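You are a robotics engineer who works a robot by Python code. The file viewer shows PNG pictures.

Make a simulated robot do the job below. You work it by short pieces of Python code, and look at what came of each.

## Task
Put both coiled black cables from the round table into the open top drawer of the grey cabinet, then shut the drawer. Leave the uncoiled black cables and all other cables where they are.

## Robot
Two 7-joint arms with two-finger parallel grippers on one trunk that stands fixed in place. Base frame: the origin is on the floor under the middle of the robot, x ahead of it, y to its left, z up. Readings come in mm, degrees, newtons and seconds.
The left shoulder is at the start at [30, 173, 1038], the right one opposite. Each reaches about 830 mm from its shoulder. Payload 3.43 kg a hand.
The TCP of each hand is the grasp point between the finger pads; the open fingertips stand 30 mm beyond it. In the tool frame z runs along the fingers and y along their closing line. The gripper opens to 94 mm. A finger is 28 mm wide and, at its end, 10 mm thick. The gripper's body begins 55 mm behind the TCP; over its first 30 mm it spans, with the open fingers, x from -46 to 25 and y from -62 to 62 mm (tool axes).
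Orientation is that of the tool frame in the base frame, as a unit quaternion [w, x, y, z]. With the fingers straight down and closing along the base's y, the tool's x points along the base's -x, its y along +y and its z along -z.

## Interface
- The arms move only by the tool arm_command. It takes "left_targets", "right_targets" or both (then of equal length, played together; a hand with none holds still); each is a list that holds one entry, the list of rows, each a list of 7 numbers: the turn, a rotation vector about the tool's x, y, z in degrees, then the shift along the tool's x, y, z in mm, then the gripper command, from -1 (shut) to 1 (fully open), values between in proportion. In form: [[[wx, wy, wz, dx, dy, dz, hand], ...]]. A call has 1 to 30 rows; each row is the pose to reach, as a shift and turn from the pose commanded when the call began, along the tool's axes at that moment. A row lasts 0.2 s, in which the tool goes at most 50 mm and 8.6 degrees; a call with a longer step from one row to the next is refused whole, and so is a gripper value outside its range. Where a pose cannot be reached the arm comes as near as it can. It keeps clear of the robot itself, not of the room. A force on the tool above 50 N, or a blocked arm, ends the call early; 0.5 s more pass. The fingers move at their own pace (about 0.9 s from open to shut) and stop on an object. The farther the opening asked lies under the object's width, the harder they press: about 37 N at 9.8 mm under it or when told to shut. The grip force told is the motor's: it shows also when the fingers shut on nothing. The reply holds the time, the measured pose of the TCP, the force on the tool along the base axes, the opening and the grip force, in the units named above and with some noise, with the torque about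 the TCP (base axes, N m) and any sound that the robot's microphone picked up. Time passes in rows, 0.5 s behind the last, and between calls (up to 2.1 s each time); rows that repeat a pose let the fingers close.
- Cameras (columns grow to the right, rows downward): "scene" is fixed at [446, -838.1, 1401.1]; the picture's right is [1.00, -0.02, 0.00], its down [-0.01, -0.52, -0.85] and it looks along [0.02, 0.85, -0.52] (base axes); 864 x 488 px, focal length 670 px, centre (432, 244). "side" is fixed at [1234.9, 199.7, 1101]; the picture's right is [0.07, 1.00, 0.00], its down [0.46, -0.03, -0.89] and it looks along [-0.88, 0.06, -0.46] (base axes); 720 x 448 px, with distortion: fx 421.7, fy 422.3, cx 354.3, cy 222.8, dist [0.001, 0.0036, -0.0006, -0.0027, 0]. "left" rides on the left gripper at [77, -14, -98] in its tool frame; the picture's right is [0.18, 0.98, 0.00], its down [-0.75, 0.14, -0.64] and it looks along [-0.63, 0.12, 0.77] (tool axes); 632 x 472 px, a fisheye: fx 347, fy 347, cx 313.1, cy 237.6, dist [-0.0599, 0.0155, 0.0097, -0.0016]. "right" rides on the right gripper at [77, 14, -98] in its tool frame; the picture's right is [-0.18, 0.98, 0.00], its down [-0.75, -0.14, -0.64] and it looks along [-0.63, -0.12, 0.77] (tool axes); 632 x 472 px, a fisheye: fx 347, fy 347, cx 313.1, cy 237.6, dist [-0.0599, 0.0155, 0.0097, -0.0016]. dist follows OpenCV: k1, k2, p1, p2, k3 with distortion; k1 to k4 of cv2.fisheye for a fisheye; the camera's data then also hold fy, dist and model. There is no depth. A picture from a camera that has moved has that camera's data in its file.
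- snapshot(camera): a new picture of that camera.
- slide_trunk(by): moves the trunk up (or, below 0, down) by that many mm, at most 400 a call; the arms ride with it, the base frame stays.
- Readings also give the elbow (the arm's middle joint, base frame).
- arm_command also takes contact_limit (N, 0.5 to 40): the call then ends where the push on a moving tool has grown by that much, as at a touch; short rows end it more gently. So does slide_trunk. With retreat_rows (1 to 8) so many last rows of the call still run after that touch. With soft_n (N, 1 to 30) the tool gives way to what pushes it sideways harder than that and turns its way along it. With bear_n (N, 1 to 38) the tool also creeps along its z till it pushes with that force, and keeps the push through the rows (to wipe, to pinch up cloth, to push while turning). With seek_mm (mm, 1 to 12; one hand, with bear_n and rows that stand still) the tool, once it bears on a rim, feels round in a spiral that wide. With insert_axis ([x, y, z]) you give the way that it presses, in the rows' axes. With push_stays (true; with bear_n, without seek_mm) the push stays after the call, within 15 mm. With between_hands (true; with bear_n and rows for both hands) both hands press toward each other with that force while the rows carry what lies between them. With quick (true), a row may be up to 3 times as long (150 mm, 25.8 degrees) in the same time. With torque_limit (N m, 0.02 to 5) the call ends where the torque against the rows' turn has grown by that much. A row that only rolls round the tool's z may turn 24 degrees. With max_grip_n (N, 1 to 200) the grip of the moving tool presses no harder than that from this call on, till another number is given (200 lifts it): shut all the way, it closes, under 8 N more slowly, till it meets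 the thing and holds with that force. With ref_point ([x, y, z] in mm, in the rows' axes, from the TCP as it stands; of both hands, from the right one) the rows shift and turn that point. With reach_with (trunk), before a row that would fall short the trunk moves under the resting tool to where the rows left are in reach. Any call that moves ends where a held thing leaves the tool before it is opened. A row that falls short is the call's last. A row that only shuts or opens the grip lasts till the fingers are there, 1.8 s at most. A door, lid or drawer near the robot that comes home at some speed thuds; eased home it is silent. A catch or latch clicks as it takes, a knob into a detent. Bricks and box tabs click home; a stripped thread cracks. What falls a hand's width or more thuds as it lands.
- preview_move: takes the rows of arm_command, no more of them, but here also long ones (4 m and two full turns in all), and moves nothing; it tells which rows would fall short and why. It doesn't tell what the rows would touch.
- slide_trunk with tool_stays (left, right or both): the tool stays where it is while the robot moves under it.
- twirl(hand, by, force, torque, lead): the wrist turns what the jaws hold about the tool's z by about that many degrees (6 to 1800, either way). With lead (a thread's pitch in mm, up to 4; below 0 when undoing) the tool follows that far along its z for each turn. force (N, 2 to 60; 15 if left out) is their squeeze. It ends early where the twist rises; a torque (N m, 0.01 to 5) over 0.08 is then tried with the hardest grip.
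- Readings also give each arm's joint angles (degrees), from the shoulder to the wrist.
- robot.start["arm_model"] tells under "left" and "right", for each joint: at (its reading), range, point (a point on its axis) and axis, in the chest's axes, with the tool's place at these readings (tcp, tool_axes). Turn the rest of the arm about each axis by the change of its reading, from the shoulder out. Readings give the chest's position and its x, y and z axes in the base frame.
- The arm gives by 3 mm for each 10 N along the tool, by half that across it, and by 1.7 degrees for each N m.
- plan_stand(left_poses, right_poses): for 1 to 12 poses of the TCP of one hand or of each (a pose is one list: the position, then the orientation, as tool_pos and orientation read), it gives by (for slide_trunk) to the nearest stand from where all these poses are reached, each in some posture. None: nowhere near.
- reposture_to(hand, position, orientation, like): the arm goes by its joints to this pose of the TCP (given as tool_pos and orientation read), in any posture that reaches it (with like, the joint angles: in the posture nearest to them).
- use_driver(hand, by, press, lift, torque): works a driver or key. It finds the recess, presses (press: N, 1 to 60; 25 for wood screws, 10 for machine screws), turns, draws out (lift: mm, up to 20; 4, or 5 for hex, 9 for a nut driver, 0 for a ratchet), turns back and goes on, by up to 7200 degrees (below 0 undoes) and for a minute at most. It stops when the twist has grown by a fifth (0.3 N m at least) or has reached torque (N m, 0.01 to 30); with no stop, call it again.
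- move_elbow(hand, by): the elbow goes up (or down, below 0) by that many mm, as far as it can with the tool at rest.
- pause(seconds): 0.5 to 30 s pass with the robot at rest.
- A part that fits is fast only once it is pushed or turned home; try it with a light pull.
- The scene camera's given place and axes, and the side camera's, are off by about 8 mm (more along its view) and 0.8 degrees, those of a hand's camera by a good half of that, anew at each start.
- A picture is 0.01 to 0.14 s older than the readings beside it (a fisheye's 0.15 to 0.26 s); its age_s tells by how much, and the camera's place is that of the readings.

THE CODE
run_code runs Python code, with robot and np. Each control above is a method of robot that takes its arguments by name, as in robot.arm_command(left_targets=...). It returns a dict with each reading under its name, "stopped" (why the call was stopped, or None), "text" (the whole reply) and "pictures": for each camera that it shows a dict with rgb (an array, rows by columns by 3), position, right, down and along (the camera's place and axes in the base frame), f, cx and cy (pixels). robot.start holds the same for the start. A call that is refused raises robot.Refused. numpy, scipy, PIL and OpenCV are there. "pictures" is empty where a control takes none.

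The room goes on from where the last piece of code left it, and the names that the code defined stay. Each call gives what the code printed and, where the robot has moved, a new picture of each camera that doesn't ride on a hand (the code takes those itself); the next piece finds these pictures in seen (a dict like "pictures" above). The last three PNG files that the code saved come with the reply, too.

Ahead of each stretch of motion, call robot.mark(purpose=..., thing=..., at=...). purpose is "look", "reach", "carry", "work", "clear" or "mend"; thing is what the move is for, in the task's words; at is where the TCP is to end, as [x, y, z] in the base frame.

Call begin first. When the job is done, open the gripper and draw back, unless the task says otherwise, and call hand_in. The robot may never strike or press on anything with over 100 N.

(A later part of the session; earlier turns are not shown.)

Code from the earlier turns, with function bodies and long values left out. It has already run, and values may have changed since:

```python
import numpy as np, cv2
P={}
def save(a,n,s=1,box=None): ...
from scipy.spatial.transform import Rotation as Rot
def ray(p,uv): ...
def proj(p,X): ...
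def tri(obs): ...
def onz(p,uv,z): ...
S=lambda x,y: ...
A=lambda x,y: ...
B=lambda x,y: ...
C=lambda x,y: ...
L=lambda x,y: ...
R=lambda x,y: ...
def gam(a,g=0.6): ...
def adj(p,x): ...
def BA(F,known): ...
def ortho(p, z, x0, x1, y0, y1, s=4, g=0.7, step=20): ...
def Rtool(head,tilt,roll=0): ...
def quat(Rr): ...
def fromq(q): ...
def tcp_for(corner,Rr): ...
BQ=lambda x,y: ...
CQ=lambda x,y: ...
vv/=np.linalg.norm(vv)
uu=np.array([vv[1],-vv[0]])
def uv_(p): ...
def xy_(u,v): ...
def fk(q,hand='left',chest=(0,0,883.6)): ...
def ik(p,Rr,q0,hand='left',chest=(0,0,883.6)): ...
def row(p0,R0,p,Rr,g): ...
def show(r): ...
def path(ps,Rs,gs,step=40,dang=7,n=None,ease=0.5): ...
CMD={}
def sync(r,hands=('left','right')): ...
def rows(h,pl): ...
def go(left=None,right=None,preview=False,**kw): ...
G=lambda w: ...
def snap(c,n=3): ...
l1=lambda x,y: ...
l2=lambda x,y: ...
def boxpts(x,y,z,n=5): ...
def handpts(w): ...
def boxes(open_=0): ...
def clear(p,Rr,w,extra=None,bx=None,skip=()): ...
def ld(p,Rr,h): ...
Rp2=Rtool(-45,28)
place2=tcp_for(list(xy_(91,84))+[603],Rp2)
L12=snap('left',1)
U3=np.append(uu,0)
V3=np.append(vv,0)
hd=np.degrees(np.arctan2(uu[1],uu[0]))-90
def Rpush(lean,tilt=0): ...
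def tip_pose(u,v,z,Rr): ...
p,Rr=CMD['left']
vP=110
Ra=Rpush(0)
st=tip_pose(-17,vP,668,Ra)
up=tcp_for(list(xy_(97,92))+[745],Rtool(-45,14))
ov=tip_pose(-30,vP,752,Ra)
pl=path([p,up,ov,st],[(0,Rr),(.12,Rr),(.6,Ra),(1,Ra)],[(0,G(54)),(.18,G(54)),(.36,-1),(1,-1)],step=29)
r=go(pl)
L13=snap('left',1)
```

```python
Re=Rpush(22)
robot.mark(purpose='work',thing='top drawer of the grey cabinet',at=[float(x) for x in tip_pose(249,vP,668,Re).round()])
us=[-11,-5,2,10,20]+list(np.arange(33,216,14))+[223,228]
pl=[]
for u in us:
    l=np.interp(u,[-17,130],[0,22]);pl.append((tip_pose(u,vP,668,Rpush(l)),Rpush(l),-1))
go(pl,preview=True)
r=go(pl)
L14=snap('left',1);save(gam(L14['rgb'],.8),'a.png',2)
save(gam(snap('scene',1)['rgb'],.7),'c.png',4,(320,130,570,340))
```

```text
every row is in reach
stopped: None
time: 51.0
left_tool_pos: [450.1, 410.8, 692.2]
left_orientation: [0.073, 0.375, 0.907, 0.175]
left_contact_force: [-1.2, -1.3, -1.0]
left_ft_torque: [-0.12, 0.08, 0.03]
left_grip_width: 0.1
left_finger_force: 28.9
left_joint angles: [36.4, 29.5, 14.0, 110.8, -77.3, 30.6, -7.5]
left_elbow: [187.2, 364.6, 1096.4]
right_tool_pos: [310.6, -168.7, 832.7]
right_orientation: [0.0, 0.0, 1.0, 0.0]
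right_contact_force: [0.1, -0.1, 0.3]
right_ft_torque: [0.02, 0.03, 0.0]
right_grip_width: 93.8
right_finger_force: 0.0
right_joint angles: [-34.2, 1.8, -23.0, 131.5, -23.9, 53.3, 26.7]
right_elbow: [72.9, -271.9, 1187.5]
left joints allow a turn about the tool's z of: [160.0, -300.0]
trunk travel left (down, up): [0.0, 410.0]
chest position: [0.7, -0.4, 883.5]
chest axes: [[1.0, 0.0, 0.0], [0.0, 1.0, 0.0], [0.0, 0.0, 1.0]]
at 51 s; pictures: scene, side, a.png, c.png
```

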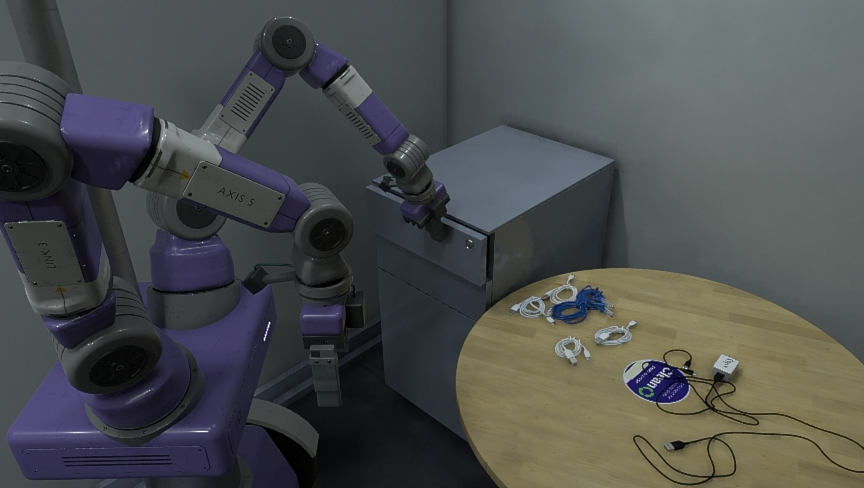

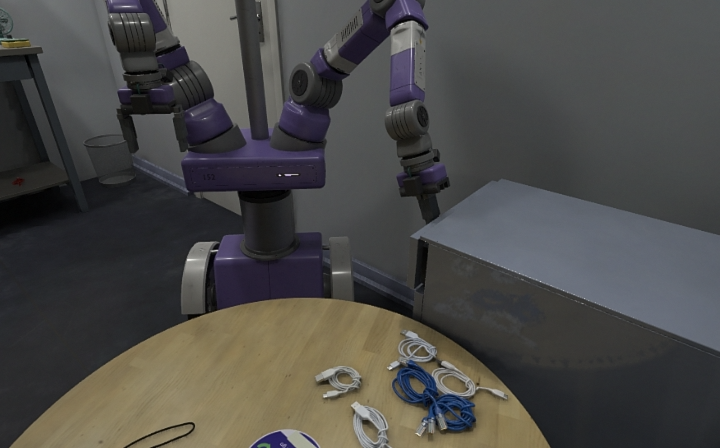

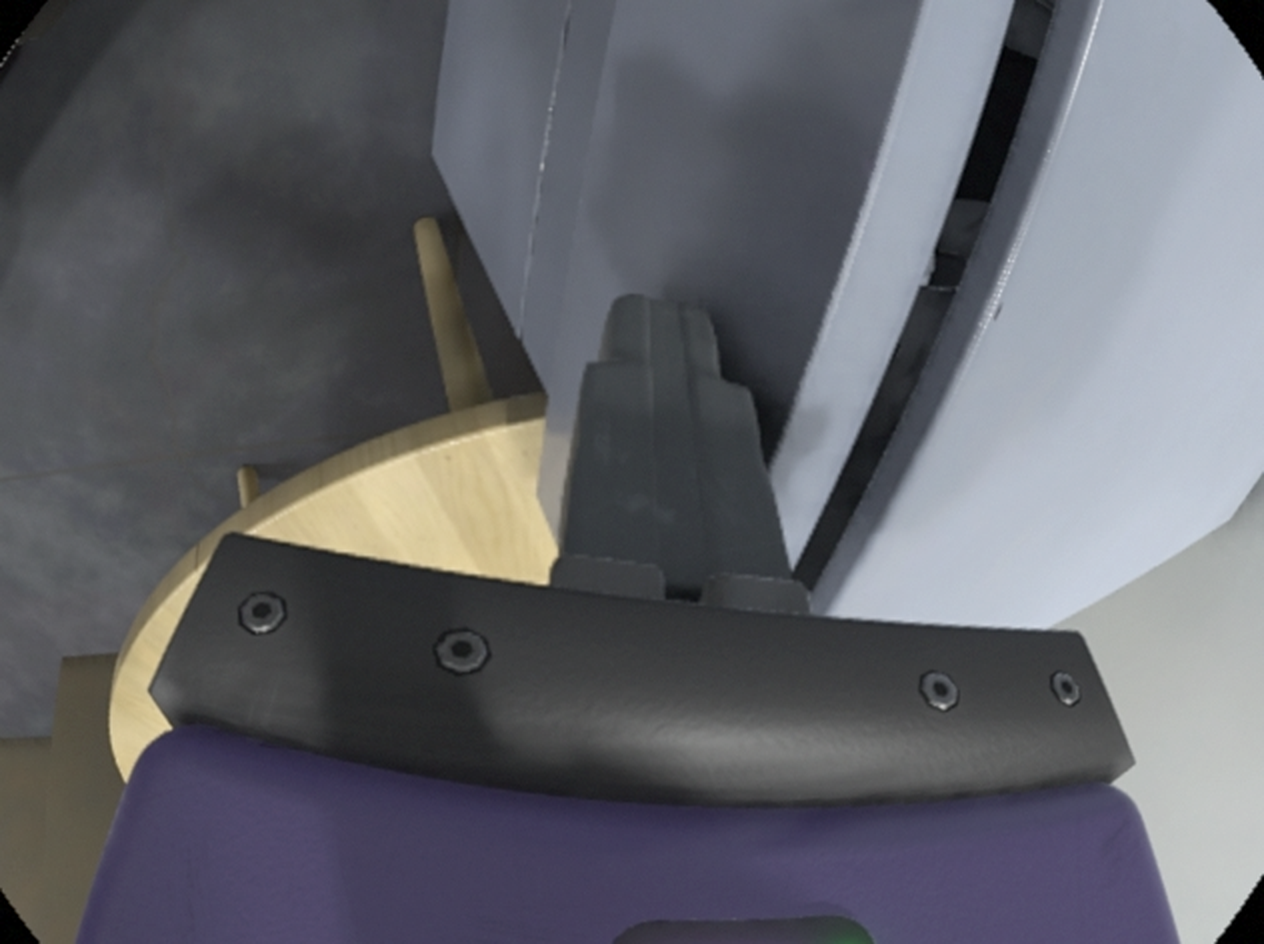

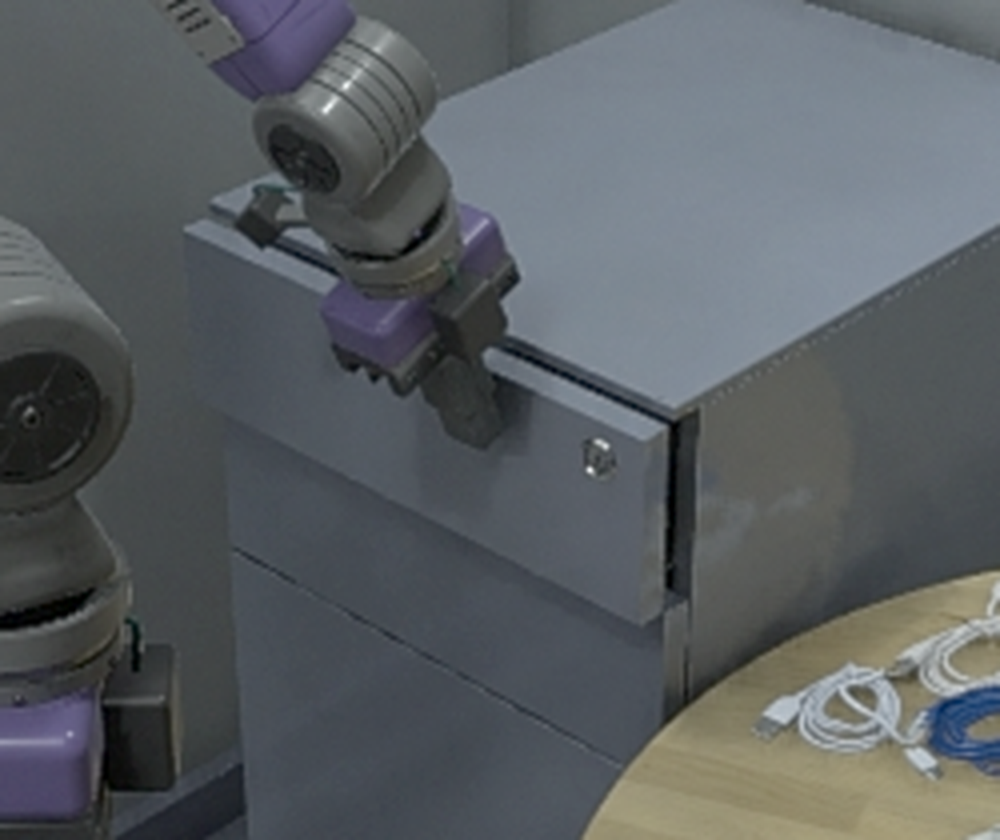

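```python
us=[232,236,240,243,246]+list(np.arange(248,262,2))
r=go([(tip_pose(u,vP,668,Re),Re,-1) for u in us],contact_limit=10)
print('tip',uv_(np.array(r['left_tool_pos'])+fromq(r['left_orientation']).apply([0,10,30])))
L14=snap('left',1);save(gam(L14['rgb'],.8),'a.png',2)
save(gam(snap('scene',3)['rgb'],.7),'c.png',4,(320,130,570,340))
save(gam(snap('side',3)['rgb'],.7),'b.png',6,(370,190,510,340))
```

```text
stopped: stopped in row 11 (left hand): the force on the tool changed by as much as was asked; the commanded pose now lies on the row's line, as far along as the tool got
time: 53.6
left_tool_pos: [467.4, 426.5, 692.5]
left_orientation: [0.073, 0.375, 0.908, 0.174]
left_contact_force: [-1.5, 0.3, -0.6]
left_ft_torque: [0.04, 0.02, -0.03]
left_grip_width: 0.1
left_finger_force: 28.6
left_joint angles: [37.7, 31.6, 15.2, 105.4, -72.7, 32.0, -14.0]
left_elbow: [193.0, 363.7, 1085.9]
right_tool_pos: [310.6, -168.7, 832.7]
right_orientation: [0.0, 0.0, 1.0, 0.0]
right_contact_force: [-0.3, -0.2, -1.0]
right_ft_torque: [0.01, -0.03, -0.04]
right_grip_width: 93.8
right_finger_force: 0.1
right_joint angles: [-34.2, 1.8, -23.0, 131.5, -23.9, 53.3, 26.7]
right_elbow: [72.9, -271.9, 1187.5]
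left joints allow a turn about the tool's z of: [160.0, -300.0]
trunk travel left (down, up): [0.0, 410.0]
chest position: [0.7, -0.4, 883.5]
chest axes: [[1.0, 0.0, 0.0], [0.0, 1.0, 0.0], [0.0, 0.0, 1.0]]
heard: click
stopped in row 11 (left hand): the force on the tool changed by as much as was asked; the commanded pose now lies on the row's line, as far along as the tool got
tip [250.6841225 110.7542352]
at 54 s; pictures: scene, side, a.png, c.png, b.png
```

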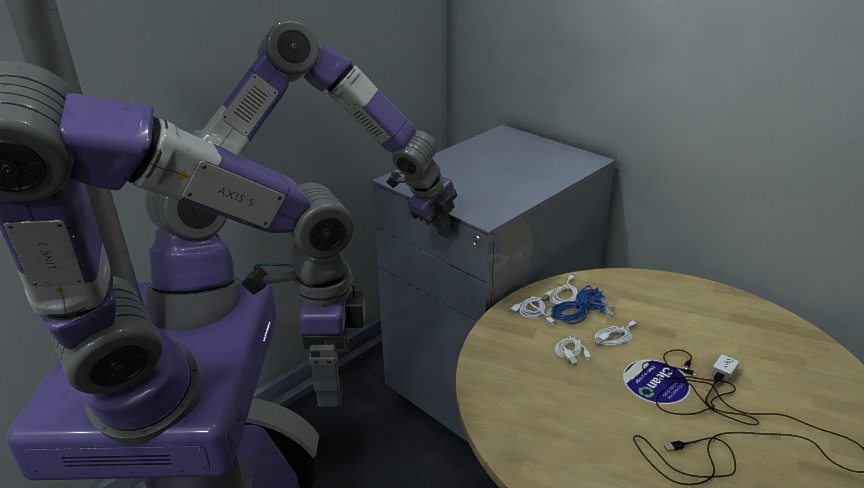

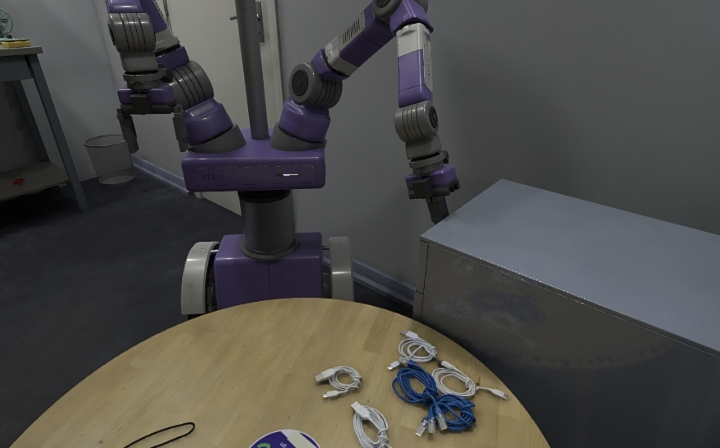

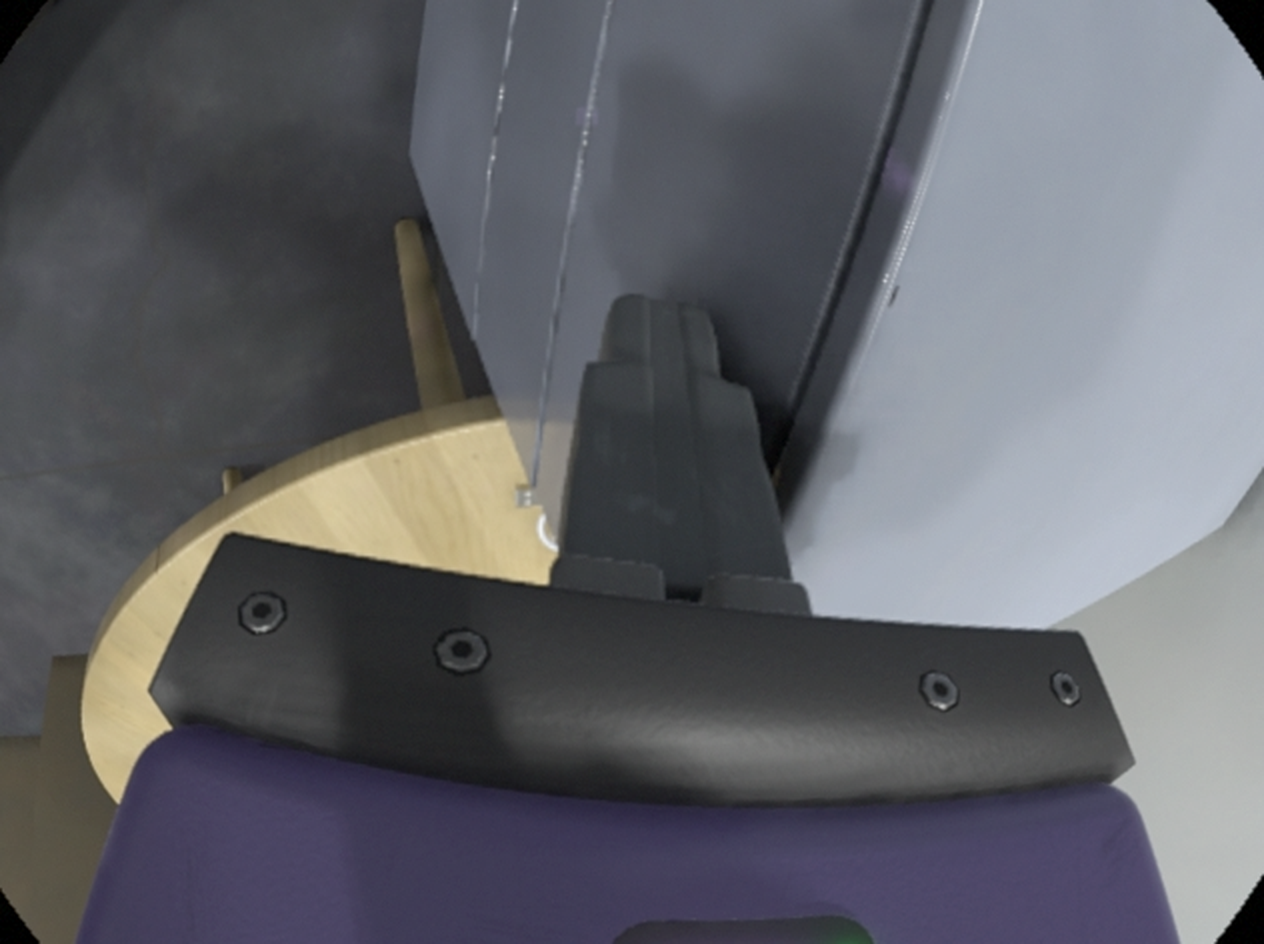

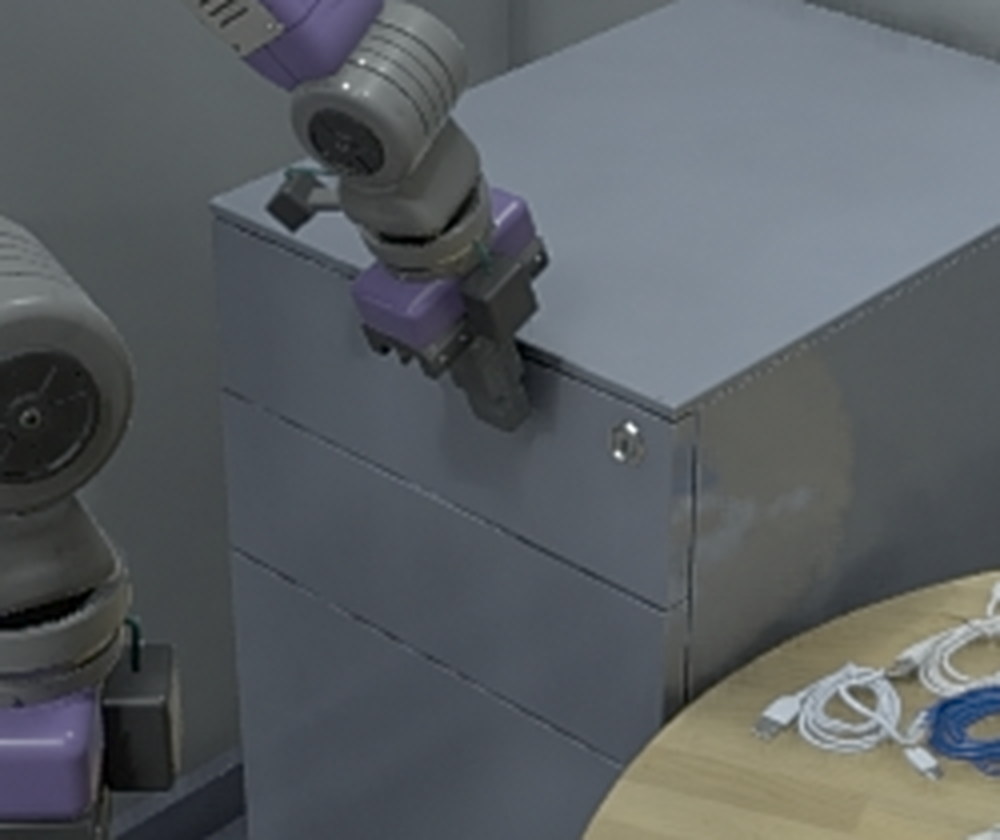

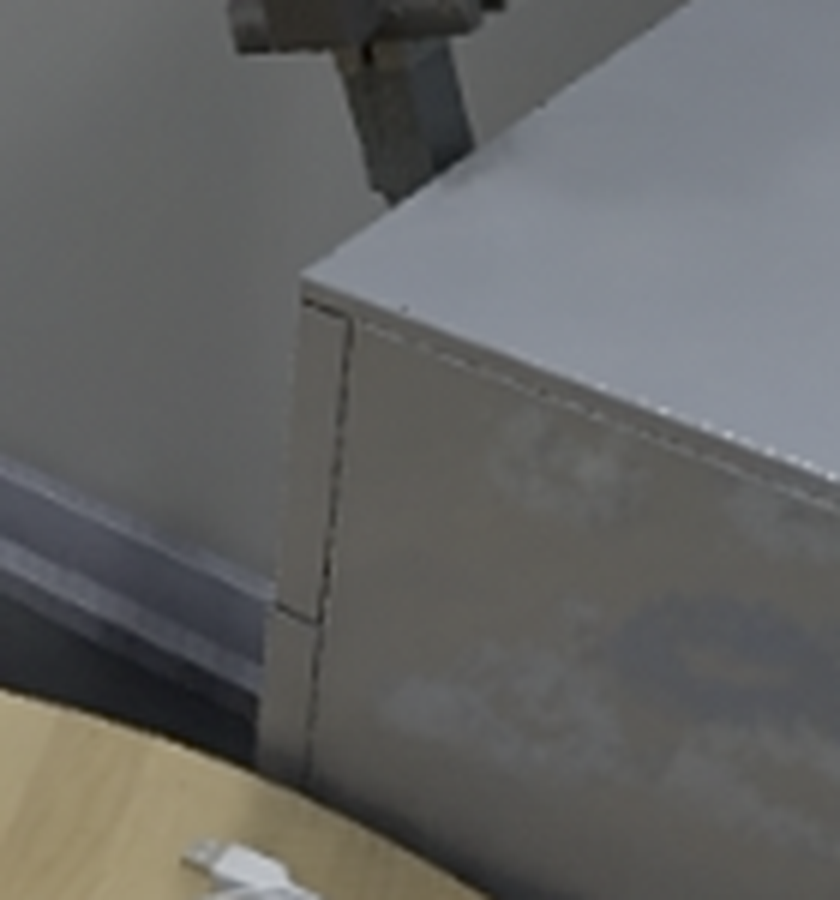

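```python
p,Rr=CMD['left']
end=p-120*U3+[0,0,120]
robot.mark(purpose='clear',thing='top drawer of the grey cabinet',at=[float(x) for x in end.round()])
r=go(path([p,p-70*U3+[0,0,25],end],[(0,Rr),(1,Rpush(8))],[(0,-1),(.35,-1),(.75,1),(1,1)],step=32))
sc=snap('scene',3);sd=snap('side',3)
save(np.vstack([P['scene']['rgb'][250:488,480:864],sc['rgb'][250:488,480:864]]),'a.png',2.3)
save(gam(sc['rgb'],.7),'c.png',4,(320,130,570,340))
save(gam(sd['rgb'],.7),'b.png',6,(370,190,510,340))
```

```text
stopped: None
time: 55.6
left_tool_pos: [383.7, 340.9, 811.6]
left_orientation: [0.029, 0.38, 0.922, 0.07]
left_contact_force: [0.7, 0.0, -0.4]
left_ft_torque: [0.01, 0.01, 0.01]
left_grip_width: 93.9
left_finger_force: 0.1
left_joint angles: [40.4, 9.1, 27.2, 116.9, -38.4, 48.7, -35.5]
left_elbow: [100.8, 318.7, 1164.0]
right_tool_pos: [310.5, -168.6, 832.7]
right_orientation: [0.0, 0.0, 1.0, 0.0]
right_contact_force: [-0.7, -0.4, -0.3]
right_ft_torque: [-0.01, 0.02, -0.01]
right_grip_width: 93.8
right_finger_force: 0.0
right_joint angles: [-34.2, 1.9, -23.0, 131.5, -23.9, 53.3, 26.7]
right_elbow: [72.9, -271.9, 1187.5]
left joints allow a turn about the tool's z of: [140.0, -210.0]
trunk travel left (down, up): [0.0, 410.0]
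chest position: [0.6, -0.4, 883.5]
chest axes: [[1.0, 0.0, 0.0001], [0.0, 1.0, 0.0], [-0.0001, 0.0, 1.0]]
at 56 s; pictures: scene, side, a.png, c.png, b.png
```

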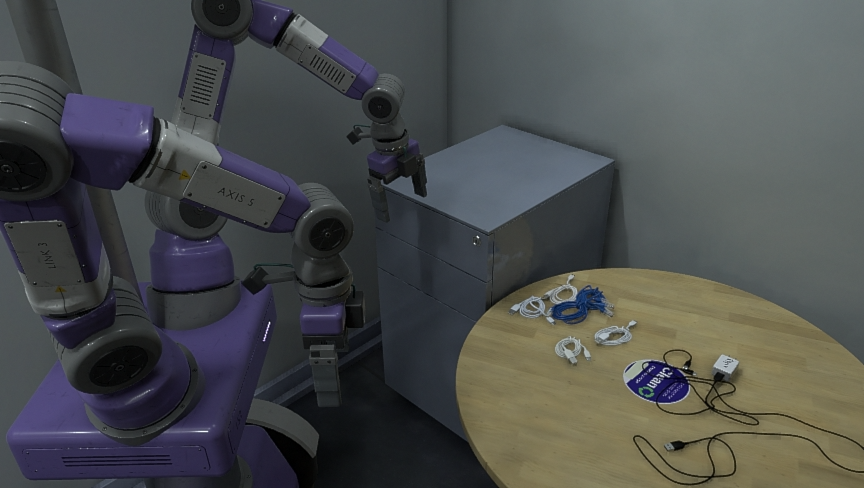

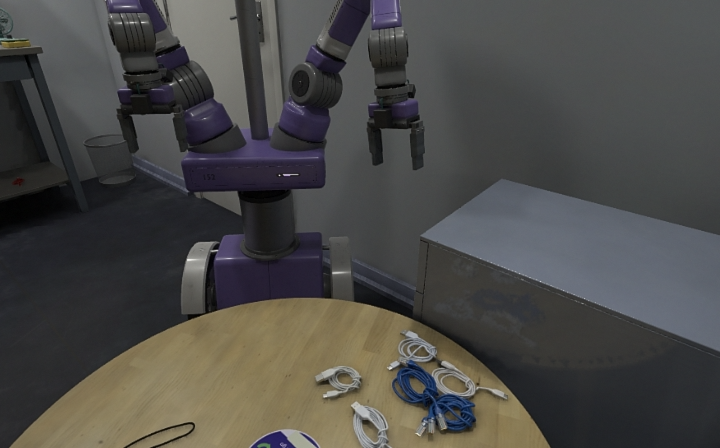

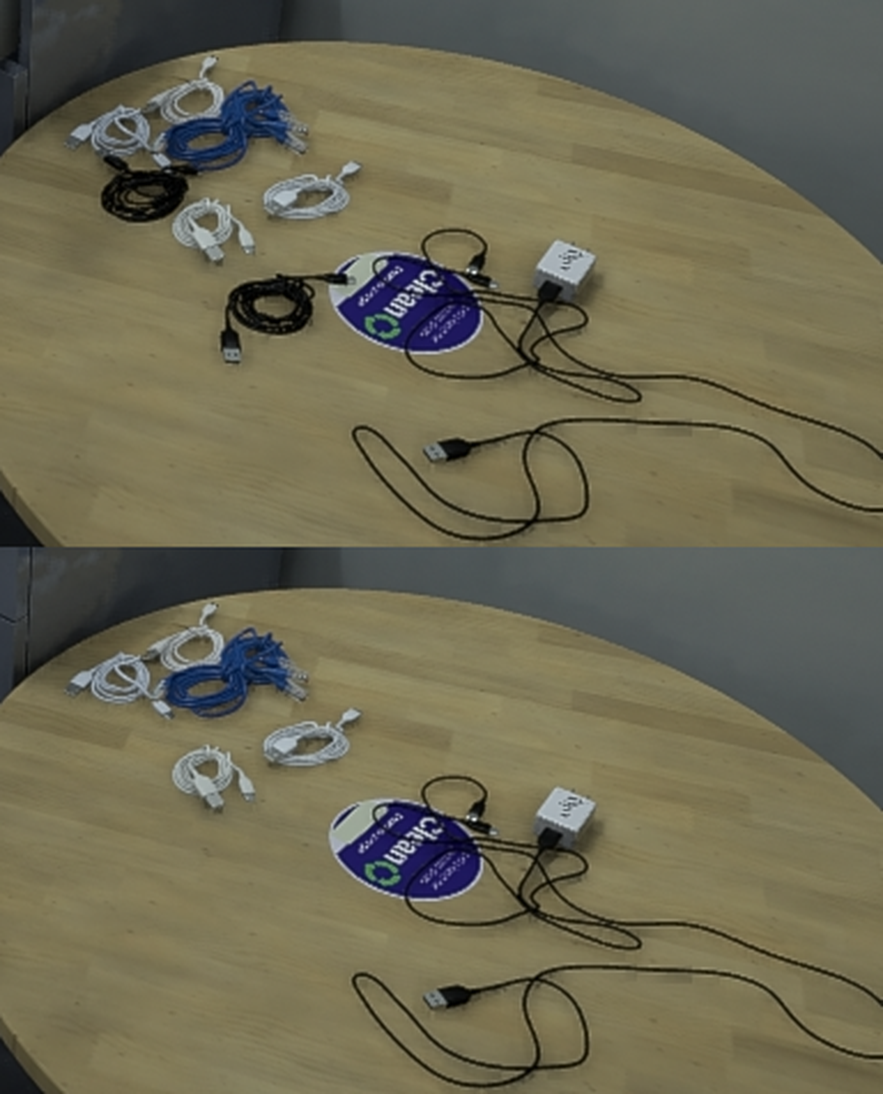

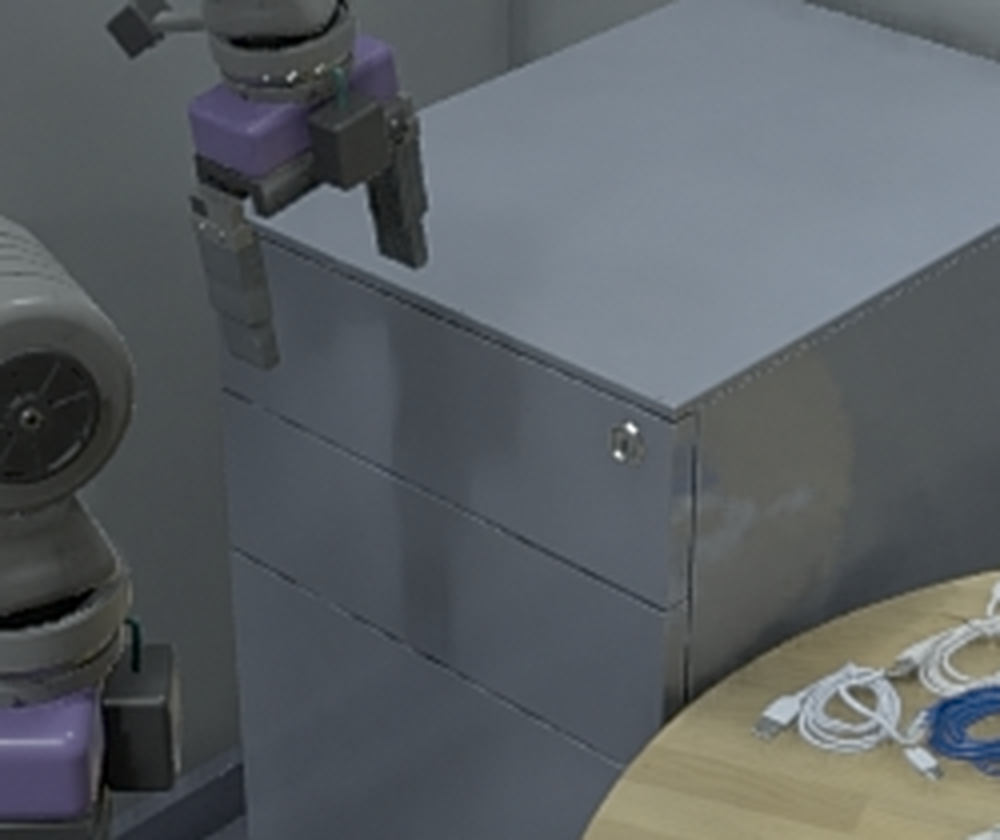

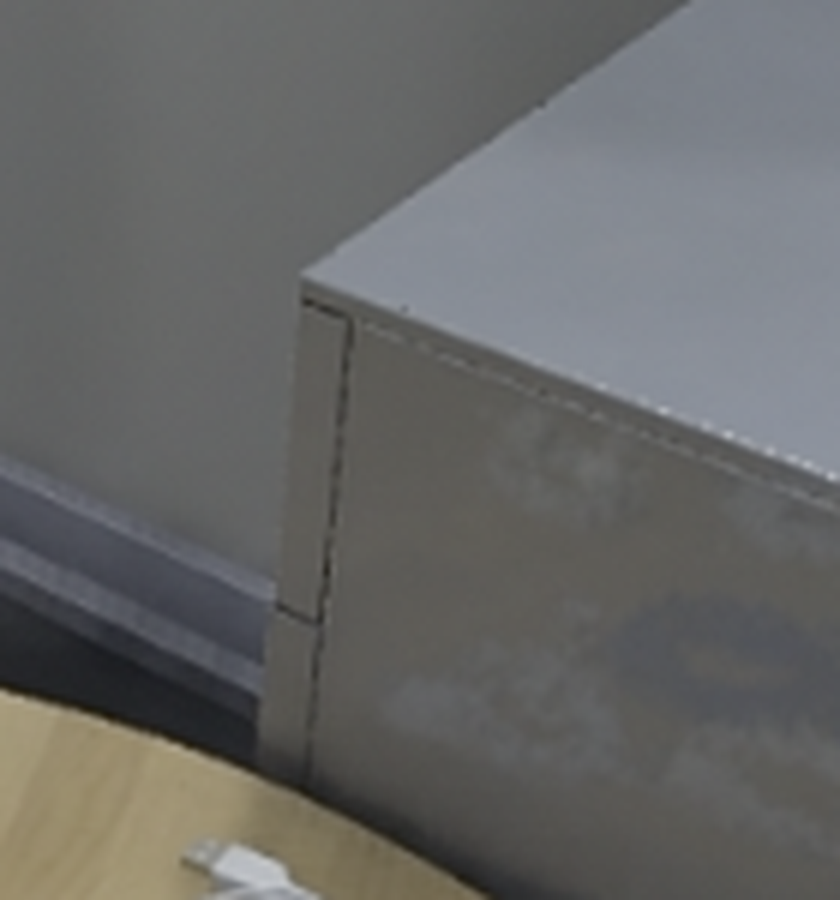

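Request:
hand_in()

```text
Handed in.
```

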